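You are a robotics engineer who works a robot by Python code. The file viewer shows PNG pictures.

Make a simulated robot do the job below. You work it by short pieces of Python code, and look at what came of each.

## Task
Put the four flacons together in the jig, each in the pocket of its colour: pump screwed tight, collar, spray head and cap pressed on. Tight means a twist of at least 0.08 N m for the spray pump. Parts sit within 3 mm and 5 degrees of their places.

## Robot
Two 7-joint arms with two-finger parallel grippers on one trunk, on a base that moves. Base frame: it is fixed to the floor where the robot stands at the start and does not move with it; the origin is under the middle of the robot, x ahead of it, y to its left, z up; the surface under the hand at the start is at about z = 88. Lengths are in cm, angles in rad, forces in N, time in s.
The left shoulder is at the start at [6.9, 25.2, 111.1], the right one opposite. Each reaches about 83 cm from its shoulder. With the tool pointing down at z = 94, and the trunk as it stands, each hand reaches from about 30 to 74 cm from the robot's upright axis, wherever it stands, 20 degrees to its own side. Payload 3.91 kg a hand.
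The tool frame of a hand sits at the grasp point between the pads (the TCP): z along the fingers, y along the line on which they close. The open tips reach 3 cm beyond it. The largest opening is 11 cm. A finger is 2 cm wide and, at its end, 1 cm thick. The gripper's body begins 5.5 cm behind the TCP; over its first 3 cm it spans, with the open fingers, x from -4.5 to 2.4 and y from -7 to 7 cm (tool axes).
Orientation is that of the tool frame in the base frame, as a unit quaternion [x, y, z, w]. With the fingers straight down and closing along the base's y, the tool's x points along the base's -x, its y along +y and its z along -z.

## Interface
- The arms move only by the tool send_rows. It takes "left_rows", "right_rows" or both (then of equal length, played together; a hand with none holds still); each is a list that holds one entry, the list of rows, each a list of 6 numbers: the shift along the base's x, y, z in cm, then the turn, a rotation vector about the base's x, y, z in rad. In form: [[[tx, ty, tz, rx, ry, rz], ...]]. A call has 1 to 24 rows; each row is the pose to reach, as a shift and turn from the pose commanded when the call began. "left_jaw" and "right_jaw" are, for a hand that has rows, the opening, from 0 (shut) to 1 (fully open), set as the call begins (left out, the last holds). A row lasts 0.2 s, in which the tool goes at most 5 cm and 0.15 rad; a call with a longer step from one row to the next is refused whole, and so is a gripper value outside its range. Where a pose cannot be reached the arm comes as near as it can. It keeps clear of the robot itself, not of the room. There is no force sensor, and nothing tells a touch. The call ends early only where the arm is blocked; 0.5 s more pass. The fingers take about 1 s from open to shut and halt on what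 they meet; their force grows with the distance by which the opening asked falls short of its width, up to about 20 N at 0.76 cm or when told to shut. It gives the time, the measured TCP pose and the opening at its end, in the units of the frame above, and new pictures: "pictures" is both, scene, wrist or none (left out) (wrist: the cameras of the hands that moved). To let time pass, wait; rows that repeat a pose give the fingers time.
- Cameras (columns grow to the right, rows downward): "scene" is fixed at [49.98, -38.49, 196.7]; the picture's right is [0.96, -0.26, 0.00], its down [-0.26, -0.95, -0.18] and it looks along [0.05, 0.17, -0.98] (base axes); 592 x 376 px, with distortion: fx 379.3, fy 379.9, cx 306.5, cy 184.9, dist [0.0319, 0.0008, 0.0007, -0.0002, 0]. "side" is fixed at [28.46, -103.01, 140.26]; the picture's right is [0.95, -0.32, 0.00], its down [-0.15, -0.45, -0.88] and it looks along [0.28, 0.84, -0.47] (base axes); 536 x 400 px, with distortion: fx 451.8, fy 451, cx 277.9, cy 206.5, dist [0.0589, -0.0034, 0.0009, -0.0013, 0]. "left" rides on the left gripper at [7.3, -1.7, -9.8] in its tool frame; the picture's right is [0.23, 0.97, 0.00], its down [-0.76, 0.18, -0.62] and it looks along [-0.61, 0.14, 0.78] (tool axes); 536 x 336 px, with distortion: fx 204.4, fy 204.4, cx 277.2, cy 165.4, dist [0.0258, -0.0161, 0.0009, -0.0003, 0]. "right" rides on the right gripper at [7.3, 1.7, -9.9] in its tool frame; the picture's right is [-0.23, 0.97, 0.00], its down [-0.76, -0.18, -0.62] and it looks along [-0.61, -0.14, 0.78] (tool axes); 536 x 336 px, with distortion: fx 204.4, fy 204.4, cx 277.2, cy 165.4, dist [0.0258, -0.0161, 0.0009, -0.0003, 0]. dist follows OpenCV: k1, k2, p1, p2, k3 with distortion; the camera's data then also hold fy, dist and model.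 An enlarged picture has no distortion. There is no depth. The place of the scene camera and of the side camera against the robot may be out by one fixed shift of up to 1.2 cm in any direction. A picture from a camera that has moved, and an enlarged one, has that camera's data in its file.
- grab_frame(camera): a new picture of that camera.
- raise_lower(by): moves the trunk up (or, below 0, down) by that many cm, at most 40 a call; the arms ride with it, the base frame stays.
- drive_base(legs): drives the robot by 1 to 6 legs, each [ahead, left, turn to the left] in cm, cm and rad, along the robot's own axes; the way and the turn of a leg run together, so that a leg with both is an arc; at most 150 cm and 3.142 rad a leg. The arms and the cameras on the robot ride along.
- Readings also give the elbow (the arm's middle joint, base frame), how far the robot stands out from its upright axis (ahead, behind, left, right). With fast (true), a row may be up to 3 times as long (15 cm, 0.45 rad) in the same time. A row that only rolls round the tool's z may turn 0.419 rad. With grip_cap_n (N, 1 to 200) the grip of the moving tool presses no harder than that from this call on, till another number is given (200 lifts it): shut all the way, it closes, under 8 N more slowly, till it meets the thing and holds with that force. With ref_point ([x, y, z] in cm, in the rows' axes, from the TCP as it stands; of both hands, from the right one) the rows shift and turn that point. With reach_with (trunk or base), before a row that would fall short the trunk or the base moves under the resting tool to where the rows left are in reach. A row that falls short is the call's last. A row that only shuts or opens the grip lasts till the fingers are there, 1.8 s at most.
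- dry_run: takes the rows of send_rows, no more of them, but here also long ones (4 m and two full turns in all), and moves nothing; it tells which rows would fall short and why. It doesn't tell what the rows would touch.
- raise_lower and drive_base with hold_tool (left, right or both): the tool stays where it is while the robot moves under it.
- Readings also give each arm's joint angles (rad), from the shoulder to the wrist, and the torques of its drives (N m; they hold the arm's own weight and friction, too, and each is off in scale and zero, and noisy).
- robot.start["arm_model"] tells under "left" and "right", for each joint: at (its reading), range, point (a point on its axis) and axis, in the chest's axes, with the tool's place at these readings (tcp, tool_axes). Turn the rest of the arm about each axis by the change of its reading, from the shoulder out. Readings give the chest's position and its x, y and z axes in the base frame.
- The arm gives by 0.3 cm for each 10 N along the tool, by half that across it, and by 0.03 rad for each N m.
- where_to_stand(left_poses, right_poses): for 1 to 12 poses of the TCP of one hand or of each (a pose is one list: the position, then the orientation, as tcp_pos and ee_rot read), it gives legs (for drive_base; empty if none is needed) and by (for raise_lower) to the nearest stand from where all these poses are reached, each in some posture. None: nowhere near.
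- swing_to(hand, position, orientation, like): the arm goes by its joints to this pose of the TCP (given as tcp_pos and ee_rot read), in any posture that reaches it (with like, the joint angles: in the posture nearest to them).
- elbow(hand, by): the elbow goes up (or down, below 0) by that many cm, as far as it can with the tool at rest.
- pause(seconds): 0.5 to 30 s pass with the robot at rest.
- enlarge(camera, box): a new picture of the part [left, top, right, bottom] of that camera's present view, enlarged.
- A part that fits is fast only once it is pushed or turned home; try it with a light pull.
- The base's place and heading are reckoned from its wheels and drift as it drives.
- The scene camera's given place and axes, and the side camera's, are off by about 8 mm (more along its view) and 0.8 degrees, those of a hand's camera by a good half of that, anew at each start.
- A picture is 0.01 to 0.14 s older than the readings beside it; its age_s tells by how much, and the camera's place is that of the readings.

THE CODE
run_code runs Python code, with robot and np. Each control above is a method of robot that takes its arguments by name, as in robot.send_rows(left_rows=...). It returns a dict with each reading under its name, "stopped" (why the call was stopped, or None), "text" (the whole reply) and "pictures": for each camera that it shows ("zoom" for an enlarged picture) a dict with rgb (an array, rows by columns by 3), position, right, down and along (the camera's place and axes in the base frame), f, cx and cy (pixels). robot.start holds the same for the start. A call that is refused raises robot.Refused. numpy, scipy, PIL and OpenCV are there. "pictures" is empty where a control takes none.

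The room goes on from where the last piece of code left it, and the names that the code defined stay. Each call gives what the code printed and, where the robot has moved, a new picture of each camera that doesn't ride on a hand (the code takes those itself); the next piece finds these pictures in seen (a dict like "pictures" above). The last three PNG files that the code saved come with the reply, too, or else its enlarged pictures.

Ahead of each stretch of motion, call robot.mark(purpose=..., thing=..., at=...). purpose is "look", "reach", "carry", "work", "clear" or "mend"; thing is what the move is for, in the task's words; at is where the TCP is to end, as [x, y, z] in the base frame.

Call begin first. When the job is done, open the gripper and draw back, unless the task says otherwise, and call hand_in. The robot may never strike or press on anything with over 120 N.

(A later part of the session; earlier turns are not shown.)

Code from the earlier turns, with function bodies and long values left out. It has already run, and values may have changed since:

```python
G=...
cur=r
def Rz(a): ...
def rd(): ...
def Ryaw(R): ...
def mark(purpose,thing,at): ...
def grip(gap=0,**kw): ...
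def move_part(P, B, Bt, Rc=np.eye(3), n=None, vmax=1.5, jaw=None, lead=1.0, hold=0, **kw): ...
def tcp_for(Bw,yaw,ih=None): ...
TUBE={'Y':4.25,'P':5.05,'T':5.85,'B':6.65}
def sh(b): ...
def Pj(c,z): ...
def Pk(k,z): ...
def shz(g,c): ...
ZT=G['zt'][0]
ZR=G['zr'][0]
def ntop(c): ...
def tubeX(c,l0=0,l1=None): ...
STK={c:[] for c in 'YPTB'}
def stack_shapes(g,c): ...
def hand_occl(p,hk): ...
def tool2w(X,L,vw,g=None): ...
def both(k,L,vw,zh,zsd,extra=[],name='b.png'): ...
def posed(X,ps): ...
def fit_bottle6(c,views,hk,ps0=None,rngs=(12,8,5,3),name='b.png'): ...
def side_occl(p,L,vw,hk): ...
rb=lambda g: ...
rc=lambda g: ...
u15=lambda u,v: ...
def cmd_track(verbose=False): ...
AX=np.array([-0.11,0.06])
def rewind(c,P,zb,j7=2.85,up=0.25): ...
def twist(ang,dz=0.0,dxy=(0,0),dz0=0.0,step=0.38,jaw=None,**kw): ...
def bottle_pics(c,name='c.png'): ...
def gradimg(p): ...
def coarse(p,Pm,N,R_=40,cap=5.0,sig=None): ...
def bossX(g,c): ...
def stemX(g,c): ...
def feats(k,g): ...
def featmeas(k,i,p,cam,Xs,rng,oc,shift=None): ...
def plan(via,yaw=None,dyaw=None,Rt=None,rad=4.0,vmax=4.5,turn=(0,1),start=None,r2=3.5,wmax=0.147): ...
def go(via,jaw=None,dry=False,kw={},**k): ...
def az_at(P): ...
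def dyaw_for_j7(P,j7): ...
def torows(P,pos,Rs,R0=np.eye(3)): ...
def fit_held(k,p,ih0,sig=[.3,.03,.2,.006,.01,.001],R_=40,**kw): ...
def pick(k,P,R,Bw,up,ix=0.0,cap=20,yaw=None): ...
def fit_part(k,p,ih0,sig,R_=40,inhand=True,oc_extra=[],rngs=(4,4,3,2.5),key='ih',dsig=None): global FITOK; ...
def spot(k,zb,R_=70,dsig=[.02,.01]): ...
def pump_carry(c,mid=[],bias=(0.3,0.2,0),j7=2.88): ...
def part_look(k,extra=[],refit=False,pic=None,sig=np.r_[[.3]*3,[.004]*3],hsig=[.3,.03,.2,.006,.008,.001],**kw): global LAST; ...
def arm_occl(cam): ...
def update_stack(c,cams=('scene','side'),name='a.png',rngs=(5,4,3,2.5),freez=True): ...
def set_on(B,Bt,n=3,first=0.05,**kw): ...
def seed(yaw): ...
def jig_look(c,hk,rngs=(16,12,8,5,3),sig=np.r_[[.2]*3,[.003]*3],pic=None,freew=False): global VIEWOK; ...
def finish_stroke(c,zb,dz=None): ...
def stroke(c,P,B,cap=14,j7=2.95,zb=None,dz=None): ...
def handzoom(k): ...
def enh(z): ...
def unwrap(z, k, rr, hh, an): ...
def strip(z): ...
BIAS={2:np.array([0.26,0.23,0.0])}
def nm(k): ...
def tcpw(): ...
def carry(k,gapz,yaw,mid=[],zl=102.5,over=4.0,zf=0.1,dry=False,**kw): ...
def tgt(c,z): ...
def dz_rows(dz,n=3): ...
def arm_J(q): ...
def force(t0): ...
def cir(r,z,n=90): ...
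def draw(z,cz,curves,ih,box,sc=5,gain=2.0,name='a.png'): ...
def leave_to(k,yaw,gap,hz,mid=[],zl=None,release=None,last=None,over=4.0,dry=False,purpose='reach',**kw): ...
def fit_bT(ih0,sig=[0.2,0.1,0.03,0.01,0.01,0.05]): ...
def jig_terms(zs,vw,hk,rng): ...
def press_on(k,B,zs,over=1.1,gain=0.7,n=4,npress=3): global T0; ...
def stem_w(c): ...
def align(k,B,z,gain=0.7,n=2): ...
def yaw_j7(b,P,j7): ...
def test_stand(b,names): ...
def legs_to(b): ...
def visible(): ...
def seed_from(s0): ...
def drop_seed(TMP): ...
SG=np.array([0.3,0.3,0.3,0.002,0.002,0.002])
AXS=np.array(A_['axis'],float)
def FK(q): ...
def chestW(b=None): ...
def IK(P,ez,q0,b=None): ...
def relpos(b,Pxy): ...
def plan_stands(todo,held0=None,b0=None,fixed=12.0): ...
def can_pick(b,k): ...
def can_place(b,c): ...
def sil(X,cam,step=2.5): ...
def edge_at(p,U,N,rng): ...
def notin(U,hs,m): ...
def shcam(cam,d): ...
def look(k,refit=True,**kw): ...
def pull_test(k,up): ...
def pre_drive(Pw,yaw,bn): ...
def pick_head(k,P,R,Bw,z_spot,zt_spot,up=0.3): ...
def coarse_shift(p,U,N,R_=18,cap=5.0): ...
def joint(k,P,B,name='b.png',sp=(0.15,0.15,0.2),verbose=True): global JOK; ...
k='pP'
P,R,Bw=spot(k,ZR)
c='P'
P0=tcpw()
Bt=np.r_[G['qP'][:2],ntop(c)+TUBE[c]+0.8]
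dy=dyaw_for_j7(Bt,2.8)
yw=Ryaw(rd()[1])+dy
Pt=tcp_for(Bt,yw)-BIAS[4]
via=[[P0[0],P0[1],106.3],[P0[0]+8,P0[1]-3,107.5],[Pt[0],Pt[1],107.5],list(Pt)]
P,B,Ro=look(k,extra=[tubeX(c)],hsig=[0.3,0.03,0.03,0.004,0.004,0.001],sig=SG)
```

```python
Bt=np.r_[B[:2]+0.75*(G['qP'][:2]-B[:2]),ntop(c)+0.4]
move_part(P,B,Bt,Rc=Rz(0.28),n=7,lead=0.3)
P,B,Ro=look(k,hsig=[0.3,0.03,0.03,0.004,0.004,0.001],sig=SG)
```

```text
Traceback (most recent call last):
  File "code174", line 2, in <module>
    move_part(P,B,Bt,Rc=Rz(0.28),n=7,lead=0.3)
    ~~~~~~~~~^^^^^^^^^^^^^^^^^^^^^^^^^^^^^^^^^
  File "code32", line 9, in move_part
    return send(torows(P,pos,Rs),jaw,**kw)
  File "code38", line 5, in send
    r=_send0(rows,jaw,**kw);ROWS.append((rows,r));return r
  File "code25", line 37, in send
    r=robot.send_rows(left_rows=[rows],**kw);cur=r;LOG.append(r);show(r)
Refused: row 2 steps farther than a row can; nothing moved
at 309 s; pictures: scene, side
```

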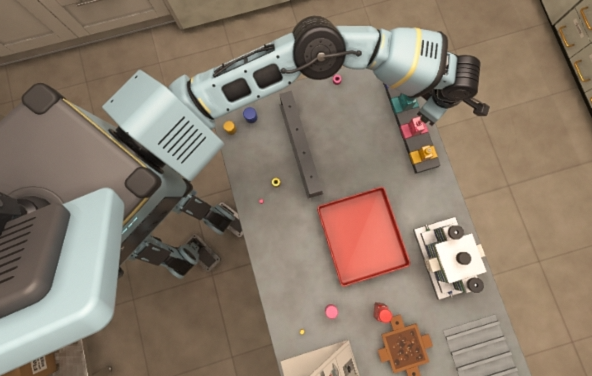

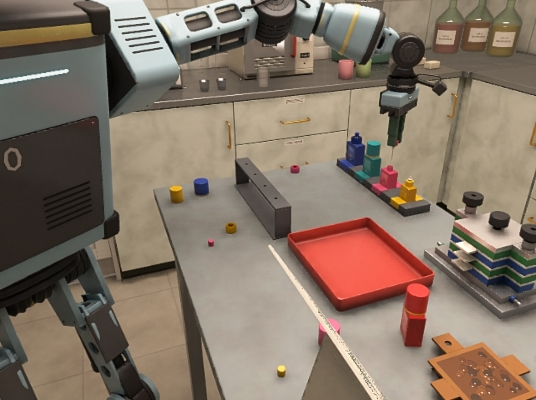

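```python
move_part(P,B,Bt,n=6,lead=0.25)
P,B,Ro=look(k,hsig=[0.3,0.03,0.03,0.004,0.004,0.001],sig=SG)
```

```text
t 310.4 tcp(w) [ 89.579 -11.666  99.14 ] yaw 2.186 zax [-0.001 -0.002] gap 2.06 stopped None 
  q [-0.885, 2.058, 0.298, 0.841, 2.361, -1.152, 2.573] tau [9.6, 6.69, 4.99, -2.54, -0.04, 0.1, 0.08] elbow [62.11, -3.07, 128.69] chest z 124.35
v128 [-0.26  -0.488 -0.112 -0.011  0.008  0.007] seed [-0.322 -0.179 -0.072] inliers 193 198 ok [('jrT', 65, 0.21), ('jlP', 19, 0.06), ('jrP', 66, 0.1), ('jlY', 51, 0.08), ('qY', 78, 0.86), ('qP', 27, 0.76), ('qT', 12, 0.3)]
part in tool [-0.283  0.034  3.487 -0.001 -0.001  0.   ] [0.01  0.004 0.017] dims [1.072 1.3  ] shift [0. 1.] 4.0 156 0.48 ok
tool [ 89.837 -11.566  99.192] yaw 2.185 | part bottom [ 89.593 -11.362  95.708] axis [0.016 0.001] yaw 2.1851 | target - part [0.206 0.055]
bottom above shoulder 1.671
joint: coarse [-2.  0.] shift [-0.013 -0.029  0.045] +- [0.007 0.007 0.02 ] side [-0.002 -0.013] [('h', 35, 0.13), ('p', 12, 0.12), ('s', 58, 0.14), ('s', 48, 0.44)] ok
   target - part [0.219 0.084] bottom above shoulder 1.716
view/fit ok (np.True_, np.True_)
at 310 s; pictures: scene, side, b.png
```

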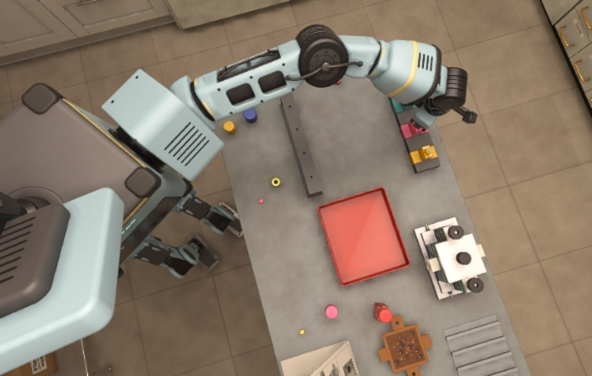

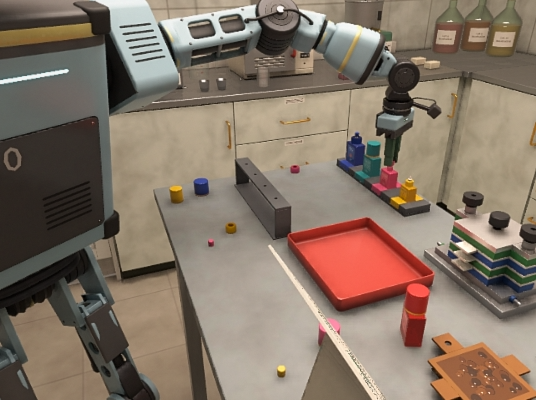

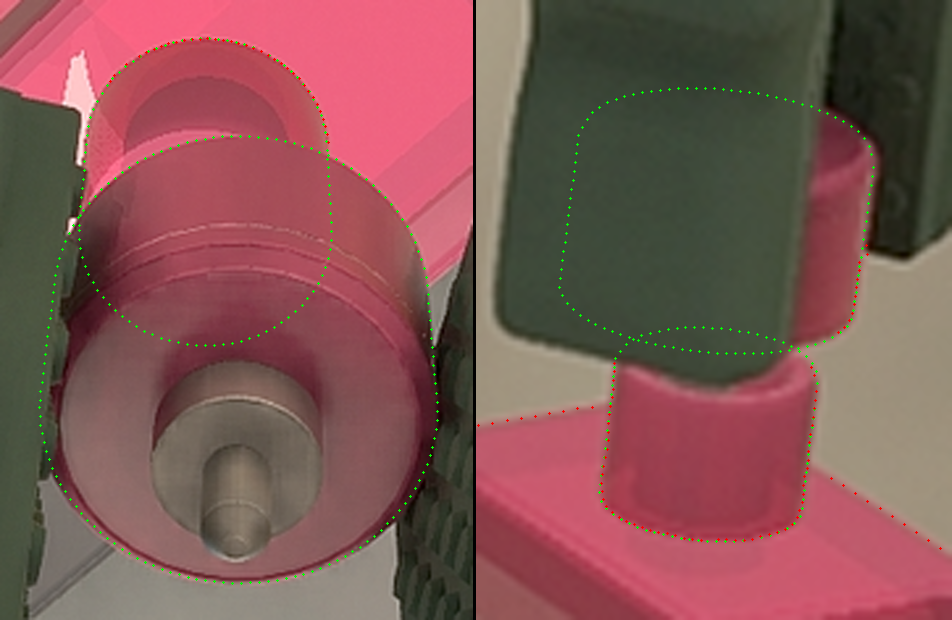

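```python
q=np.array(cur['left_joint angles']); cp,Rc=chestW(); p,Rt,el=FK(q); Pm=cp+Rc@p; print(Pm,tcpw(),(cp+Rc@el))
e0=(cp+Rc@el)[2]
for sgn in (-1,1):
    x=q[:6].copy()
    for dz in np.arange(0,12,1.0):
        x,e=IK(Pm+[0,0,-1.5],e0+sgn*dz-0.7,x); p,Rt,el=FK(np.r_[x,0]); print(sgn*dz,np.round(x,2),round(e,2),np.round(cp+Rc@el,1))
        if e>0.3: break
print('axis1',Rc@AXS[0])
a=-(q[6]+2.94); n=15
d=robot.dry_run(left_rows=[[[0.2,0.08,-1.0,0,0,0]]+[[0.2,0.08,-1.0-0.3*(i+1)/n,0,0,a*(i+1)/n] for i in range(n)]]); print(d['text'])
```

```text
[ 89.941 -10.485  99.182] [ 89.579 -11.666  99.14 ] [ 62.396  -1.488 128.752]
-0.0 [-0.94  2.07  0.3   0.83  2.4  -1.12] 0.0 [ 62.5  -2.  128.1]
-1.0 [-0.98  2.01  0.48  0.83  2.24 -1.17] 0.0 [ 62.5  -0.8 127.1]
-2.0 [-1.05  1.97  0.66  0.83  2.11 -1.21] 0.0 [ 62.5   0.  126.1]
-3.0 [-1.13  1.94  0.85  0.83  2.   -1.25] 0.0 [ 62.4   0.7 125.1]
-4.0 [-1.23  1.91  1.04  0.83  1.89 -1.3 ] 0.0 [ 62.3   1.2 124.1]
-5.0 [-1.35  1.9   1.25  0.83  1.79 -1.34] 0.0 [ 62.2   1.5 123.1]
-6.0 [-1.47  1.89  1.46  0.83  1.7  -1.38] 0.0 [ 62.1   1.8 122.1]
-7.0 [-1.6   1.89  1.67  0.83  1.6  -1.43] 0.0 [ 62.    1.9 121.1]
-8.0 [-1.72  1.9   1.88  0.83  1.51 -1.47] 0.0 [ 61.9   2.  120.1]
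-9.0 [-1.83  1.91  2.07  0.83  1.42 -1.51] 0.0 [ 61.8   2.  119.1]
-10.0 [-1.92  1.93  2.26  0.83  1.33 -1.55] 0.0 [ 61.7   1.8 118.1]
-11.0 [-2.    1.96  2.42  0.83  1.24 -1.59] 0.0 [ 61.5   1.5 117.1]
0.0 [-0.94  2.07  0.3   0.83  2.4  -1.12] 0.0 [ 62.5  -2.  128.1]
1.0 [-0.91  2.14  0.1   0.83  2.6  -1.07] 0.0 [ 62.5  -3.5 129.1]
2.0 [-0.92  2.26 -0.19  0.83  2.96 -1.03] 0.0 [ 62.4  -6.6 130.1]
3.0 [-0.91  2.33 -0.33  0.87  3.14 -0.99] 0.23 [ 62.1  -8.2 130.9]
4.0 [-0.88  2.33 -0.36  0.92  3.14 -0.95] 0.5 [ 62.   -8.1 131.7]
axis1 [-0.813 -0.582  0.   ]
every row is in reach
at 310 s; pictures: scene, side
```

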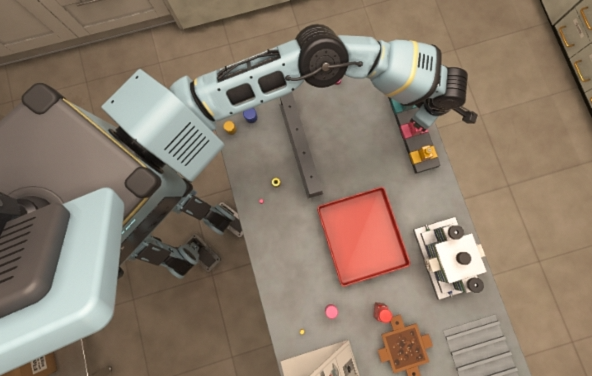

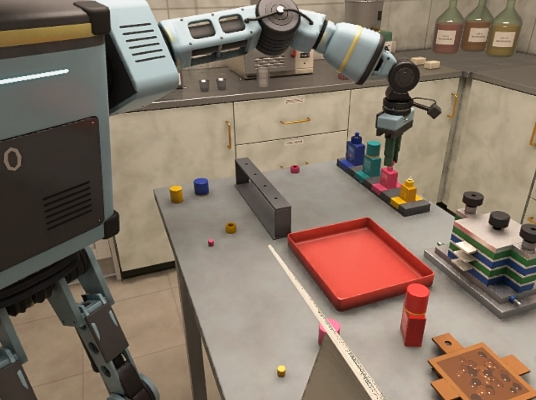

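```python
align(k,B,1.45,gain=0.65)
P,B,Ro=look(k,hsig=[0.3,0.03,0.01,0.004,0.004,0.001],sig=SG)
```

```text
t 311.1 tcp(w) [ 89.896 -11.5    99.1  ] yaw 2.186 zax [-0.003 -0.001] gap 2.06 stopped None 
  q [-0.915, 2.065, 0.314, 0.81, 2.377, -1.159, 2.555] tau [9.81, 6.63, 4.74, -2.0, -0.13, 0.0, 0.02] elbow [62.2, -3.77, 128.36] chest z 124.35
v129 [-0.428 -0.376 -0.129 -0.012  0.011  0.005] seed [-0.291 -0.331 -0.091] inliers 213 214 ok [('jrT', 65, 0.15), ('jlP', 17, 0.12), ('jrP', 66, 0.06), ('jlY', 49, 0.2), ('jrY', 20, 0.2), ('qY', 81, 0.82), ('qP', 25, 0.57), ('qT', 12, 0.17)]
part in tool [-0.284  0.032  3.49   0.001 -0.     0.   ] [0.006 0.004 0.009] dims [1.072 1.3  ] shift [0. 1.] 3.7 166 0.54 ok
tool [ 90.129 -11.477  99.043] yaw 2.1864 | part bottom [ 89.88  -11.272  95.556] axis [0.018 0.003] yaw 2.1864 | target - part [-0.081 -0.035]
bottom above shoulder 1.519
joint: coarse [-2. -1.] shift [-0.029 -0.019  0.006] +- [0.007 0.007 0.02 ] side [ 0.002 -0.009] [('h', 41, 0.09), ('p', 12, 0.19), ('s', 55, 0.12), ('s', 50, 0.42)] ok
   target - part [-0.052 -0.016] bottom above shoulder 1.525
view/fit ok (np.True_, np.True_)
at 311 s; pictures: scene, side, b.png
```

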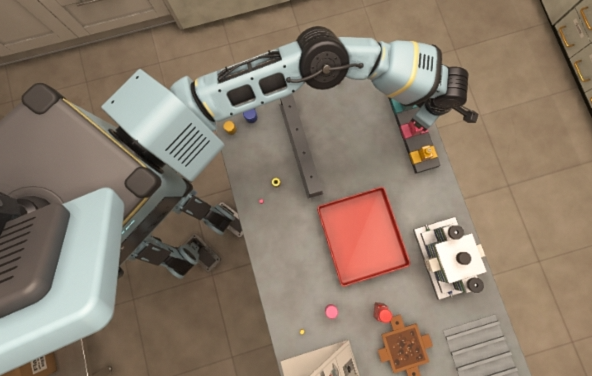

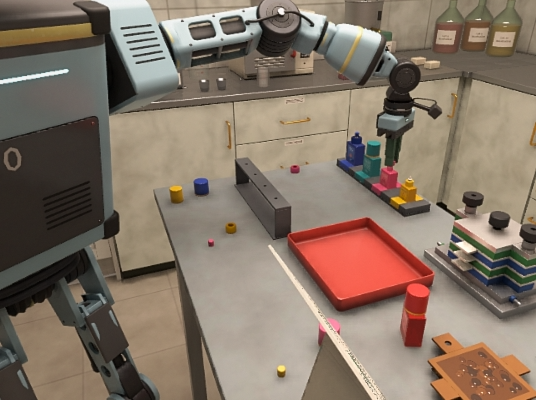

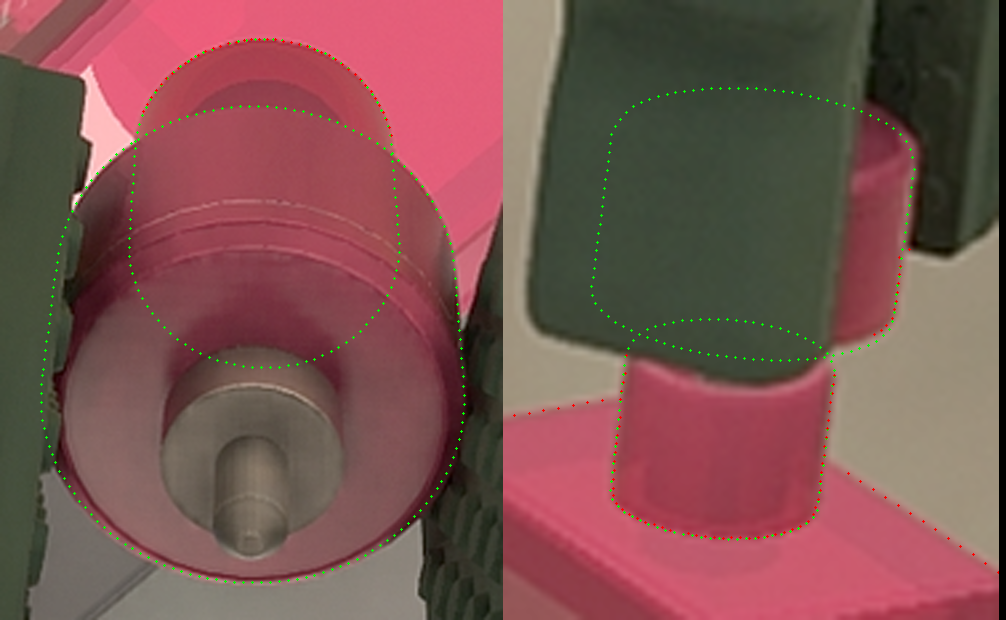

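```python
Bt=np.r_[B[0]-0.015,B[1],shz(G,c)+0.72]
set_on(B,Bt,n=3)
P,B,Ro=look(k,hsig=[0.3,0.03,0.03,0.004,0.004,0.001],sig=SG)
bottle_pics(c)
```

```text
t 312.4 tcp(w) [ 89.917 -11.53   98.39 ] yaw 2.185 zax [0.003 0.001] gap 2.06 stopped None 
  q [-0.944, 2.068, 0.325, 0.803, 2.386, -1.145, 2.552] tau [8.37, 5.67, 4.18, -1.61, 0.14, 0.24, 0.14] elbow [62.29, -3.71, 128.0] chest z 124.41
v130 [-0.389 -0.369 -0.179 -0.013  0.008  0.006] seed [-0.337 -0.346 -0.104] inliers 203 208 ok [('jrT', 65, 0.14), ('jlP', 12, 0.13), ('jrP', 66, 0.07), ('jlY', 47, 0.2), ('jrY', 20, 0.21), ('qY', 75, 0.76), ('qP', 20, 0.6), ('qT', 10, 0.18)]
part in tool [-0.293  0.037  3.507 -0.     0.002  0.   ] [0.009 0.004 0.016] dims [1.072 1.3  ] shift [0. 1.] 4.1 171 0.56 BAD
tool [ 90.123 -11.515  98.334] yaw 2.1861 | part bottom [ 89.871 -11.295  94.83 ] axis [0.014 0.   ] yaw 2.1861 | target - part [-0.071 -0.012]
bottom above shoulder 0.793
joint: coarse None shift [-0.077  0.002  0.046] +- [0.008 0.008 0.021] side [ 0.064 -0.006] [('h', 21, 0.05), ('p', 10, 0.1), ('s', 34, 0.1), ('s', 40, 0.16)] ok
   target - part [ 0.005 -0.014] bottom above shoulder 0.839
view/fit ok (np.True_, np.False_)
at 312 s; pictures: scene, side, b.png, c.png
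```

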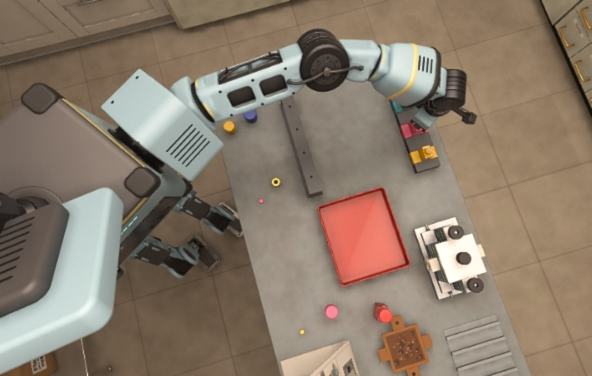

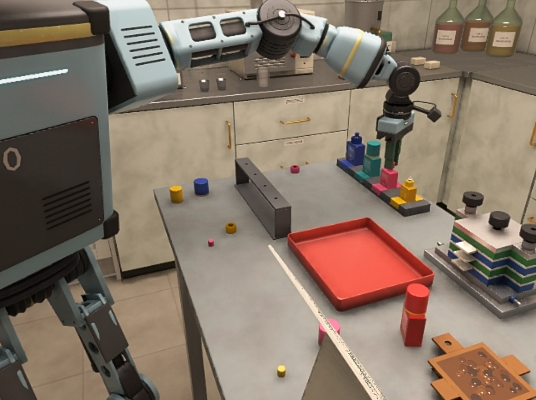

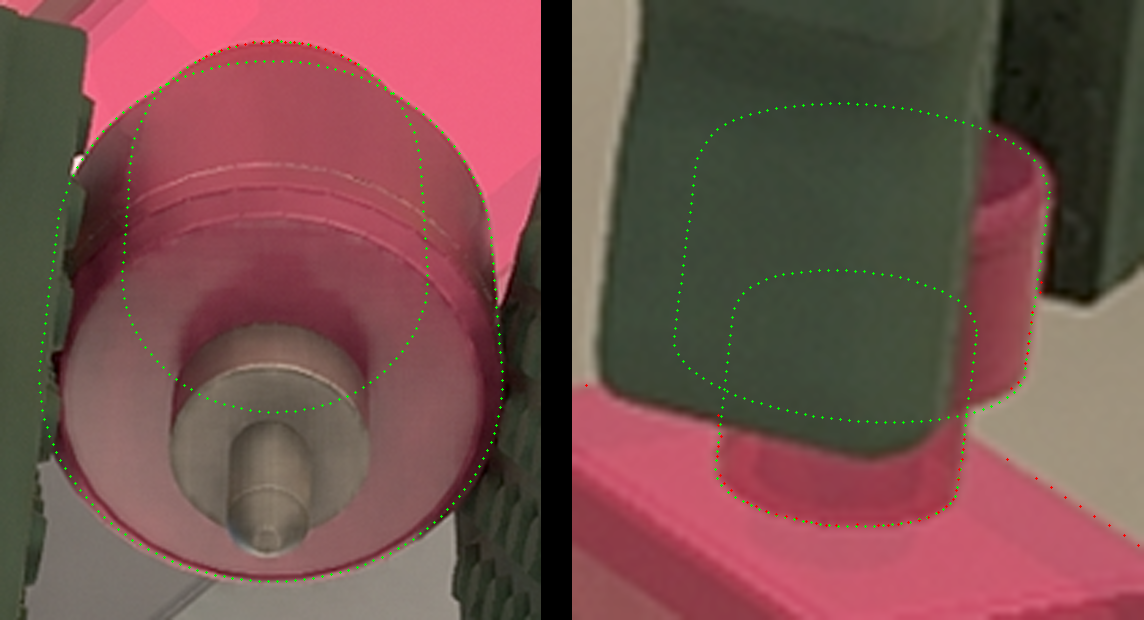

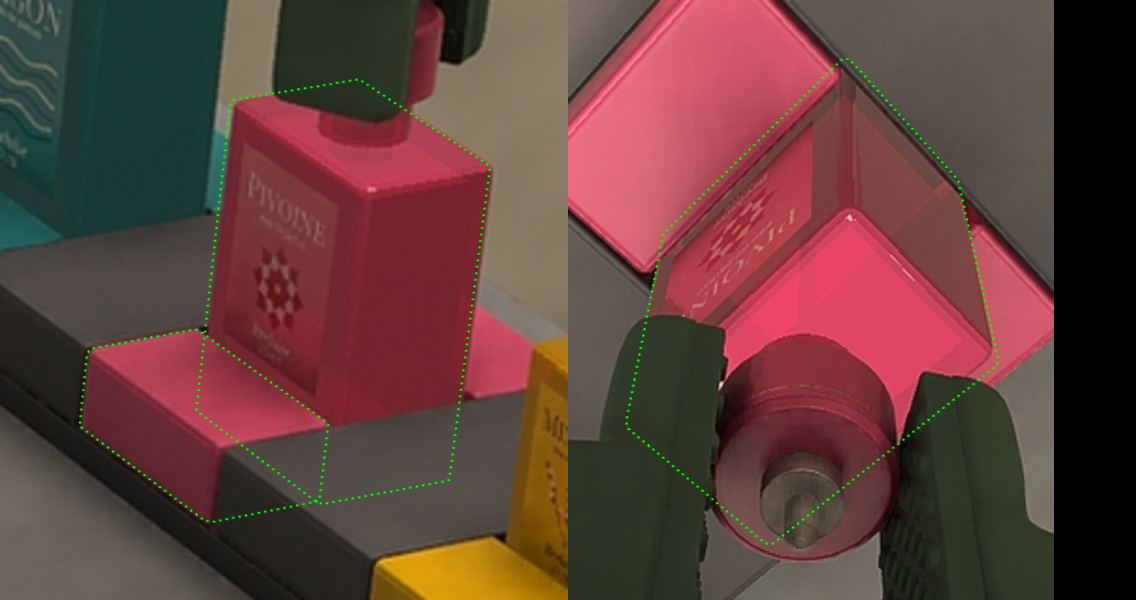

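```python
G['ih']=np.array([-0.245,0.03,3.43,0,0.002,0])
mark('work','pink spray pump',[P[0],P[1],P[2]-0.7])
ang=-(cur['left_joint angles'][6]+2.94)
twist(ang,dz=-0.24,dxy=(-0.05,0.0))
P,B,Ro=part_look(k,refit=True,hsig=[0.3,0.03,0.03,0.004,0.004,0.001],sig=SG); print(VIEWOK,FITOK)
bottle_pics(c)
```

```text
t 316.0 tcp(w) [ 89.915 -11.42   98.12 ] yaw 2.974 zax [ 0.002 -0.   ] gap 2.06 stopped None 
  q [-1.073, 1.974, 0.703, 0.799, 2.098, -1.232, -2.869] tau [7.43, 3.18, 5.04, -0.95, -0.35, -0.18, -0.01] elbow [62.03, -1.89, 125.83] chest z 124.4
v131 [-0.192 -0.376 -0.199 -0.01   0.002 -0.005] seed [-0.156 -0.427 -0.275] inliers 346 388 ok [('jlB', 7, 0.41), ('jrB', 73, 0.4), ('jlT', 12, 0.14), ('jrT', 79, 0.26), ('jrP', 109, 0.32), ('jlY', 40, 0.06), ('jrY', 80, 0.32), ('qY', 75, 0.55), ('qP', 31, 0.91), ('qT', 55, 0.58), ('qB', 86, 0.78)]
part in tool [-0.251  0.029  3.427  0.     0.006 -0.   ] [0.008 0.004 0.016] dims [1.072 1.3  ] shift [0. 1.] 4.6 162 0.13 ok
tool [ 90.115 -11.344  98.068] yaw 2.979 | part bottom [ 89.834 -11.33   94.643] axis [0.003 0.001] yaw 2.979 | target - part [-0.035  0.023]
bottom above shoulder 0.606
True True
at 316 s; pictures: scene, side, b.png, c.png
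```

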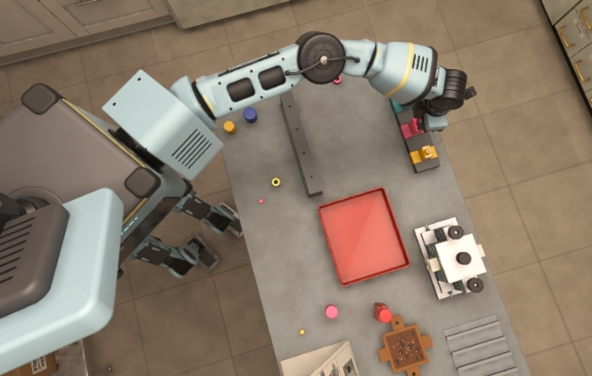

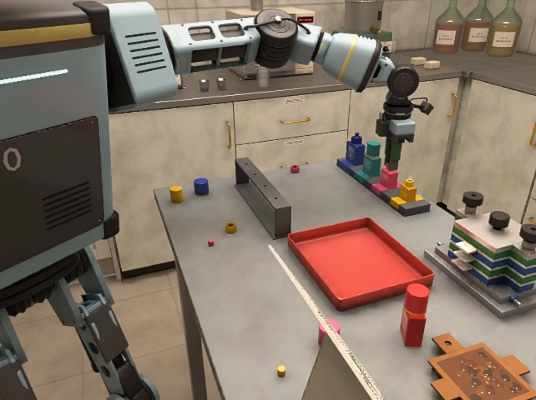

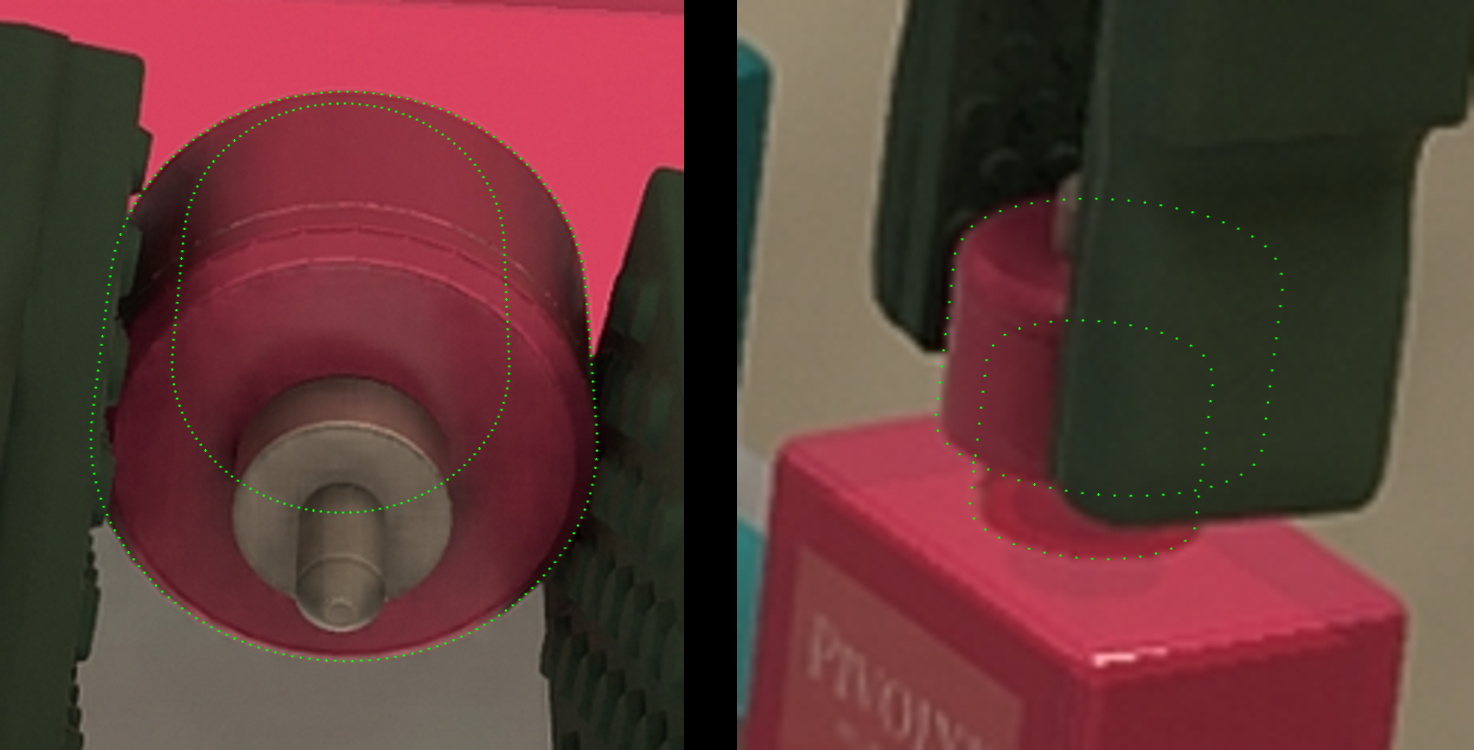

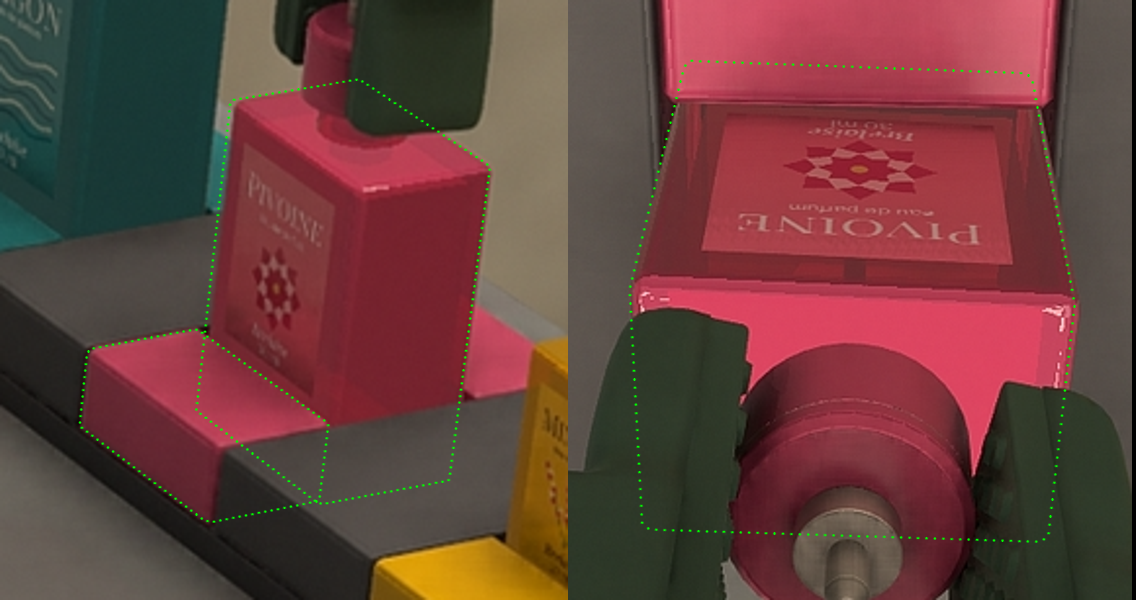

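```python
def dry_stroke():
    a=2.95-cur['left_joint angles'][6]; n=8
    rows=[[0,0,0,0,0,a*(i+1)/n] for i in range(n)]+[[0,0,-0.3*(i+1)/n,0,0,a-5.88*(i+1)/n] for i in range(n)]
    t=robot.dry_run(left_rows=[rows])['text']; print(t); return 'every row' in t
if dry_stroke(): P,B,Ro=stroke('P',P,B,cap=15,zb=shz(G,'P')+0.606+0.1)
```

```text
every row is in reach
t 316.7 tcp(w) [ 90.012 -11.268  97.99 ] yaw 2.980 zax [ 0.002 -0.002] gap 3.47 stopped None 
  q [-1.077, 1.972, 0.703, 0.801, 2.098, -1.227, -2.862] tau [9.39, 4.44, 5.65, -1.48, -0.12, 0.03, 0.15] elbow [62.06, -2.01, 125.68] chest z 124.4
t 320.2 tcp(w) [ 89.575 -11.426  97.86 ] yaw 2.517 zax [0. 0.] gap 3.47 stopped None 
  q [-0.918, 2.194, -0.035, 0.819, 2.772, -1.049, 2.749] tau [10.8, 5.94, 1.63, -2.86, -0.14, -0.04, 0.06] elbow [62.19, -6.74, 129.76] chest z 124.63
t 321.2 tcp(w) [ 89.555 -11.396  97.87 ] yaw 2.517 zax [0. 0.] gap 2.07 stopped None 
  q [-0.918, 2.194, -0.037, 0.819, 2.772, -1.049, 2.747] tau [10.53, 6.15, 2.19, -2.86, -0.04, 0.02, 0.1] elbow [62.19, -6.74, 129.76] chest z 124.63
v132 [-0.273 -0.332 -0.185 -0.015  0.006  0.002] seed [-0.301 -0.38  -0.161] inliers 303 308 ok [('jrB', 69, 0.14), ('jrT', 69, 0.11), ('jrP', 70, 0.07), ('jlY', 31, 0.14), ('jrY', 75, 0.26), ('qY', 84, 0.55), ('qP', 23, 0.92), ('qT', 50, 0.56)]
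part in tool [ 0.044  0.032  3.142 -0.004  0.012  0.   ] [0.009 0.004 0.019] dims [1.072 1.3  ] shift [ 3. -7.] 4.5 189 0.26 ok
tool [ 89.873 -11.266  97.76 ] yaw 2.5174 | part bottom [ 89.848 -11.324  94.617] axis [0.002 0.006] yaw 2.5175 | target - part [-0.048  0.017]
bottom above shoulder 0.58
t 325.0 tcp(w) [ 89.668 -11.584  97.62 ] yaw 3.102 zax [-0.002  0.004] gap 2.07 stopped None 
  q [-1.082, 1.97, 0.712, 0.812, 2.087, -1.227, -2.73] tau [10.55, 4.2, 5.62, -1.17, -0.15, 0.24, 0.06] elbow [62.42, -1.99, 125.7] chest z 124.35
v133 [ 0.049 -0.465 -0.17  -0.011 -0.002 -0.002] seed [-0.134 -0.373 -0.241] inliers 347 387 ok [('jlB', 10, 0.31), ('jrB', 72, 0.31), ('jlT', 10, 0.25), ('jrT', 79, 0.1), ('jrP', 106, 0.42), ('jlY', 42, 0.07), ('jrY', 80, 0.21), ('qY', 73, 0.45), ('qP', 20, 1.49), ('qT', 58, 0.44), ('qB', 64, 0.85)]
part in tool [ 0.025  0.035  3.193 -0.003  0.015  0.   ] [0.009 0.004 0.018] dims [1.072 1.3  ] shift [1. 0.] 4.7 183 0.37 ok
tool [ 89.905 -11.382  97.563] yaw 3.1036 | part bottom [ 89.881 -11.406  94.37 ] axis [-0.    -0.007] yaw 3.1035 | target - part [-0.082  0.099]
bottom above shoulder 0.333
at 325 s; pictures: scene, side, b.png, c.png
```

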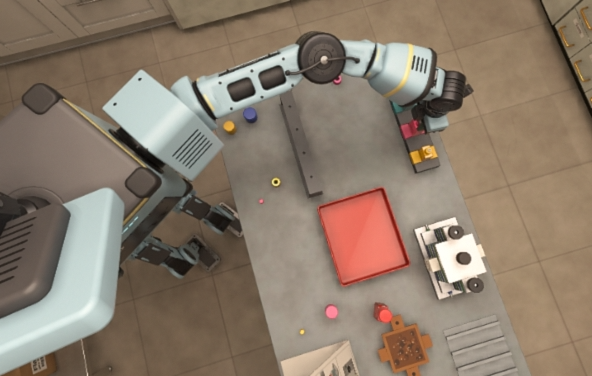

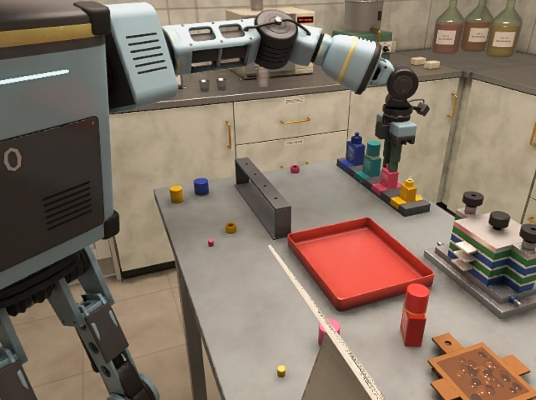

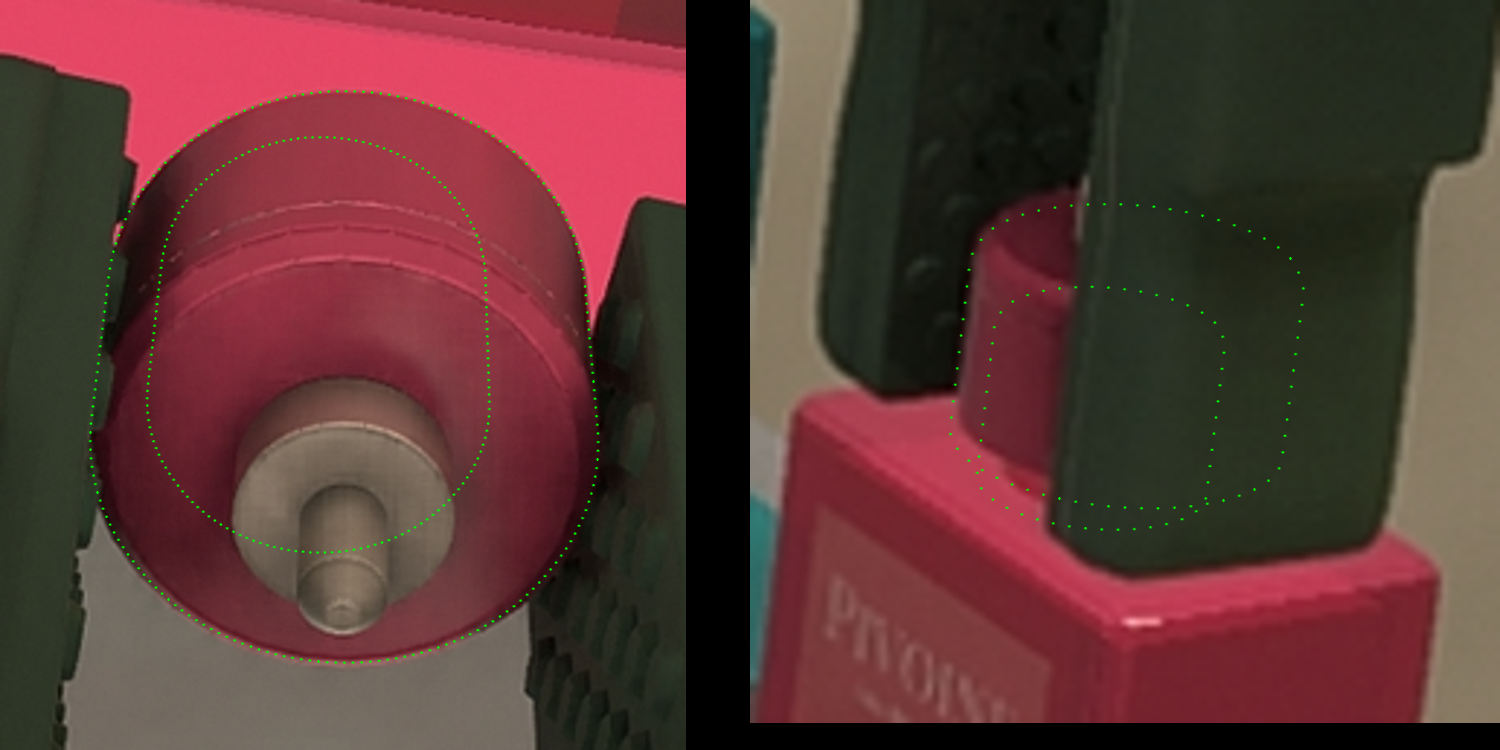

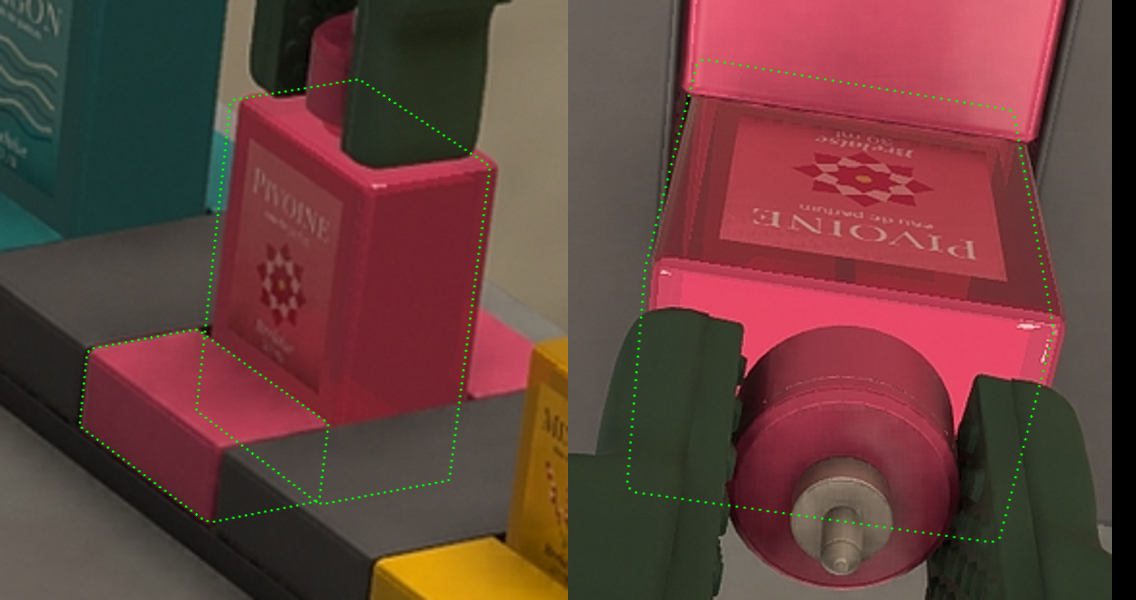

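```python
a=3.08-cur['left_joint angles'][6]; n=8
rows=[[0,0,0.3,0,0,a*(i+1)/n] for i in range(n)]+[[0,0,0.3-0.3*(i+1)/n,0,0,a-5.95*(i+1)/n] for i in range(n)]
t=robot.dry_run(left_rows=[rows])['text']; print(t)
if 'every row' in t: P,B,Ro=stroke('P',P,B,cap=15,j7=3.08,zb=shz(G,'P')+0.34+0.22,dz=-0.22)
```

```text
every row is in reach
t 325.5 tcp(w) [ 89.668 -11.594  97.61 ] yaw 3.102 zax [-0.002  0.004] gap 3.46 stopped None 
  q [-1.082, 1.969, 0.71, 0.813, 2.087, -1.227, -2.728] tau [9.1, 4.36, 5.57, -1.27, -0.12, -0.01, 0.16] elbow [62.42, -1.99, 125.7] chest z 124.35
t 329.2 tcp(w) [ 89.652 -11.265  97.72 ] yaw 2.630 zax [ 0.001 -0.002] gap 3.46 stopped None 
  q [-0.909, 2.178, -0.005, 0.82, 2.73, -1.052, 2.876] tau [9.9, 6.66, 2.78, -3.08, -0.02, -0.15, 0.1] elbow [62.45, -6.44, 129.72] chest z 124.47
t 330.1 tcp(w) [ 89.642 -11.265  97.7  ] yaw 2.630 zax [ 0.001 -0.002] gap 2.09 stopped None 
  q [-0.909, 2.178, -0.005, 0.822, 2.73, -1.052, 2.878] tau [10.15, 6.71, 2.83, -3.07, -0.05, -0.01, 0.03] elbow [62.45, -6.44, 129.72] chest z 124.47
v134 [-0.246 -0.434 -0.187 -0.011  0.004  0.   ] seed [-0.226 -0.395 -0.165] inliers 312 322 ok [('jrB', 72, 0.17), ('jlT', 10, 0.11), ('jrT', 72, 0.12), ('jrP', 63, 0.07), ('jlY', 33, 0.07), ('jrY', 70, 0.05), ('qY', 74, 0.36), ('qP', 11, 0.54), ('qT', 49, 0.35)]
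part in tool [ 0.035  0.034  3.394 -0.002  0.007  0.   ] [0.01  0.004 0.019] dims [1.072 1.3  ] shift [  4. -17.] 4.6 188 0.24 ok
tool [ 89.906 -11.264  97.729] yaw 2.631 | part bottom [ 89.886 -11.318  94.335] axis [0.003 0.004] yaw 2.6311 | target - part [-0.087  0.01 ]
bottom above shoulder 0.297
t 334.0 tcp(w) [ 89.624 -11.385  97.61 ] yaw 3.084 zax [-0.004  0.   ] gap 2.09 stopped None 
  q [-1.082, 1.972, 0.691, 0.808, 2.11, -1.218, -2.759] tau [8.62, 3.88, 4.18, -1.08, -0.46, -0.29, 0.08] elbow [62.2, -1.94, 125.82] chest z 124.5
v135 [-0.085 -0.274 -0.051 -0.011 -0.    -0.003] seed [-0.069 -0.418 -0.215] inliers 344 389 ok [('jlB', 10, 0.3), ('jrB', 73, 0.3), ('jlT', 10, 0.14), ('jrT', 80, 0.16), ('jrP', 112, 0.45), ('jlY', 42, 0.32), ('jrY', 80, 0.15), ('qY', 74, 0.51), ('qP', 46, 0.47), ('qT', 58, 0.6), ('qB', 64, 0.91)]
part in tool [ 0.019  0.038  3.473 -0.001  0.019  0.   ] [0.01  0.004 0.02 ] dims [1.072 1.3  ] shift [ 0. -1.] 4.7 188 0.34 ok
tool [ 89.838 -11.276  97.568] yaw 3.0837 | part bottom [ 89.806 -11.318  94.095] axis [-0.005  0.001] yaw 3.0837 | target - part [-0.007  0.01 ]
bottom above shoulder 0.058
at 334 s; pictures: scene, side, b.png, c.png
```

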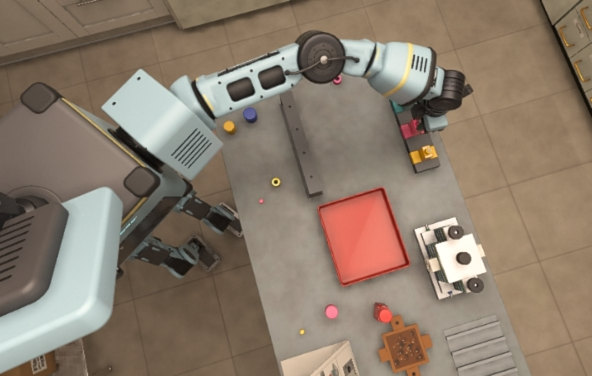

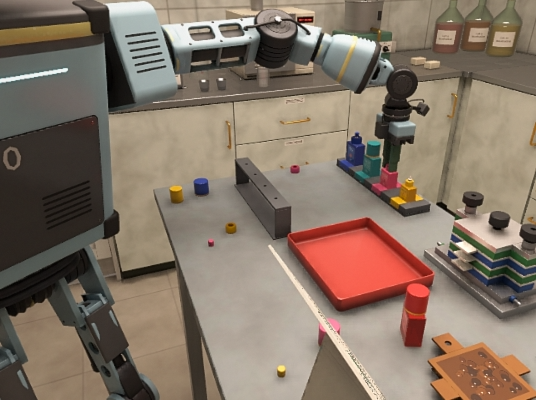

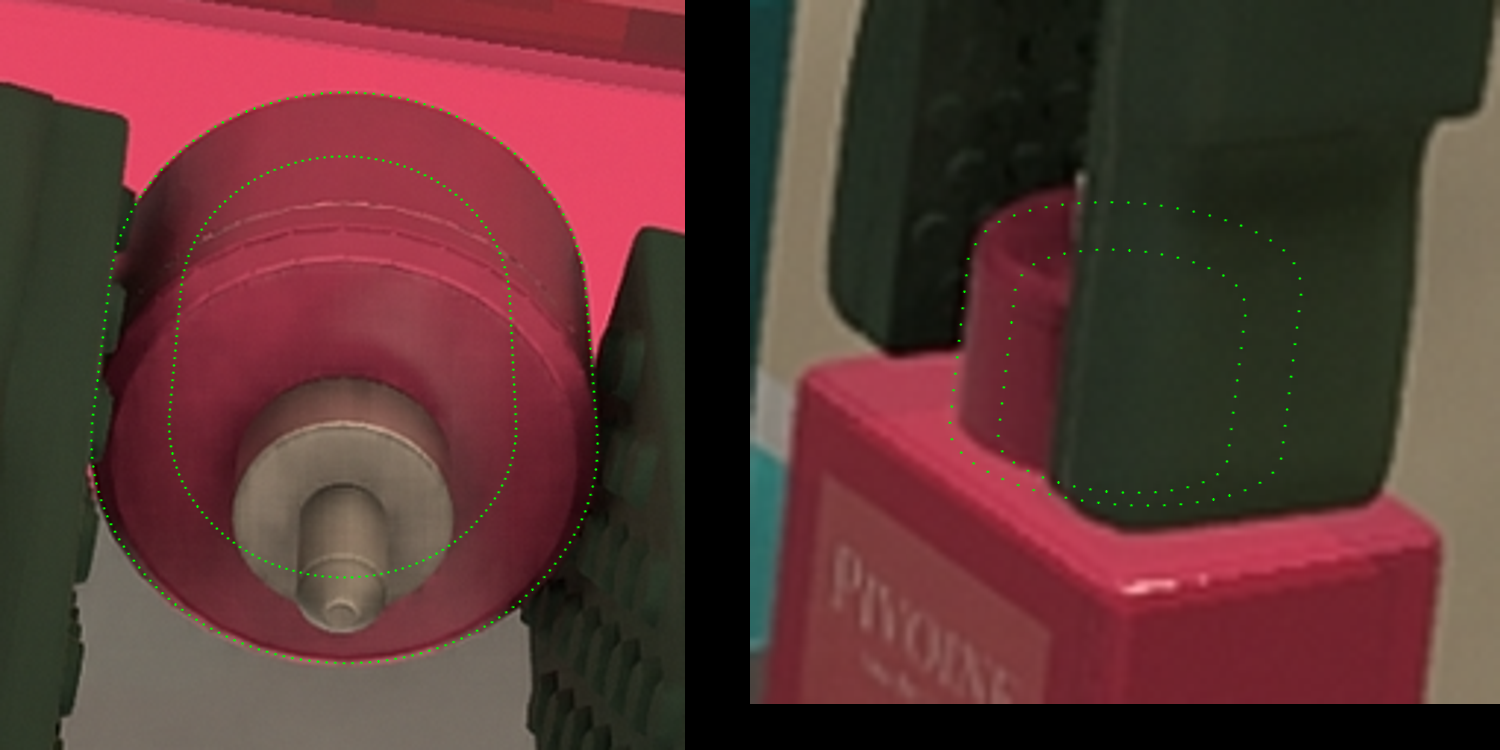

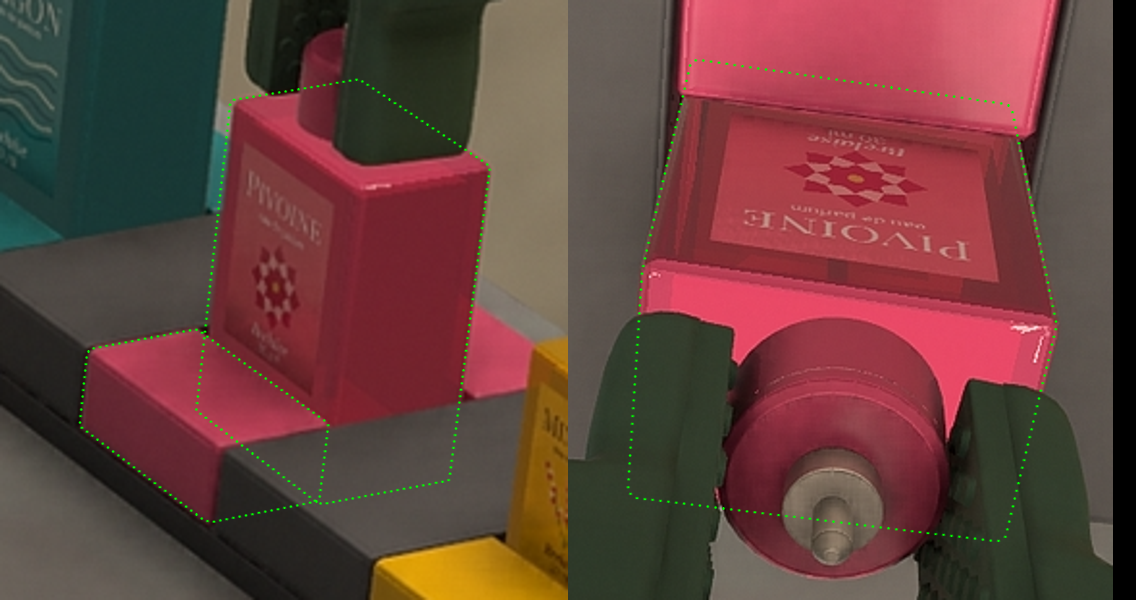

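```python
STK['P']=[('pP',0.14)]
k='colP'
leave_to(k,3.5,4.3,94.8,zl=104.0,mid=[[78,2,103]],over=4.5,dry=True)
leave_to(k,3.5,4.3,94.8,zl=104.0,mid=[[78,2,103]],over=4.5,release=4.0,last='pP')
P,R,Bw=spot(k,ZT)
update_stack('P')
```

```text
11 rows: every row is in reach
t 334.5 tcp(w) [ 89.564 -11.346  97.64 ] yaw 3.084 zax [-0.004  0.   ] gap 3.98 stopped None 
  q [-1.08, 1.97, 0.689, 0.812, 2.108, -1.218, -2.758] tau [9.87, 4.33, 6.0, -0.92, -0.09, -0.05, 0.08] elbow [62.19, -1.71, 125.77] chest z 124.49
t 337.3 tcp(w) [71.894  9.401 94.88 ] yaw -2.789 zax [ 0.    -0.002] gap 4.27 stopped None 
  q [-0.7, 0.892, 1.103, 1.702, 1.19, -1.686, -2.311] tau [-1.37, 9.03, 9.65, 2.85, -0.13, 0.0, 0.08] elbow [43.85, 20.62, 111.6] chest z 124.42
part in tool [-0.143  0.05   7.067  0.     0.001  0.   ] [0.021 0.006 0.044] dims [1.305 1.588] shift [2. 8.] 5.0 343 0.19 ok
seen at [71.792  9.386 87.743] expected [71.875  9.483 87.684] tool [71.912  9.478 94.81 ]
P flacon - pocket [ 0.035  0.022 -0.029] top part pP [0.014 0.012 0.129] [0.012 0.012 0.007]
at 337 s; pictures: scene, side, b.png, a.png
```

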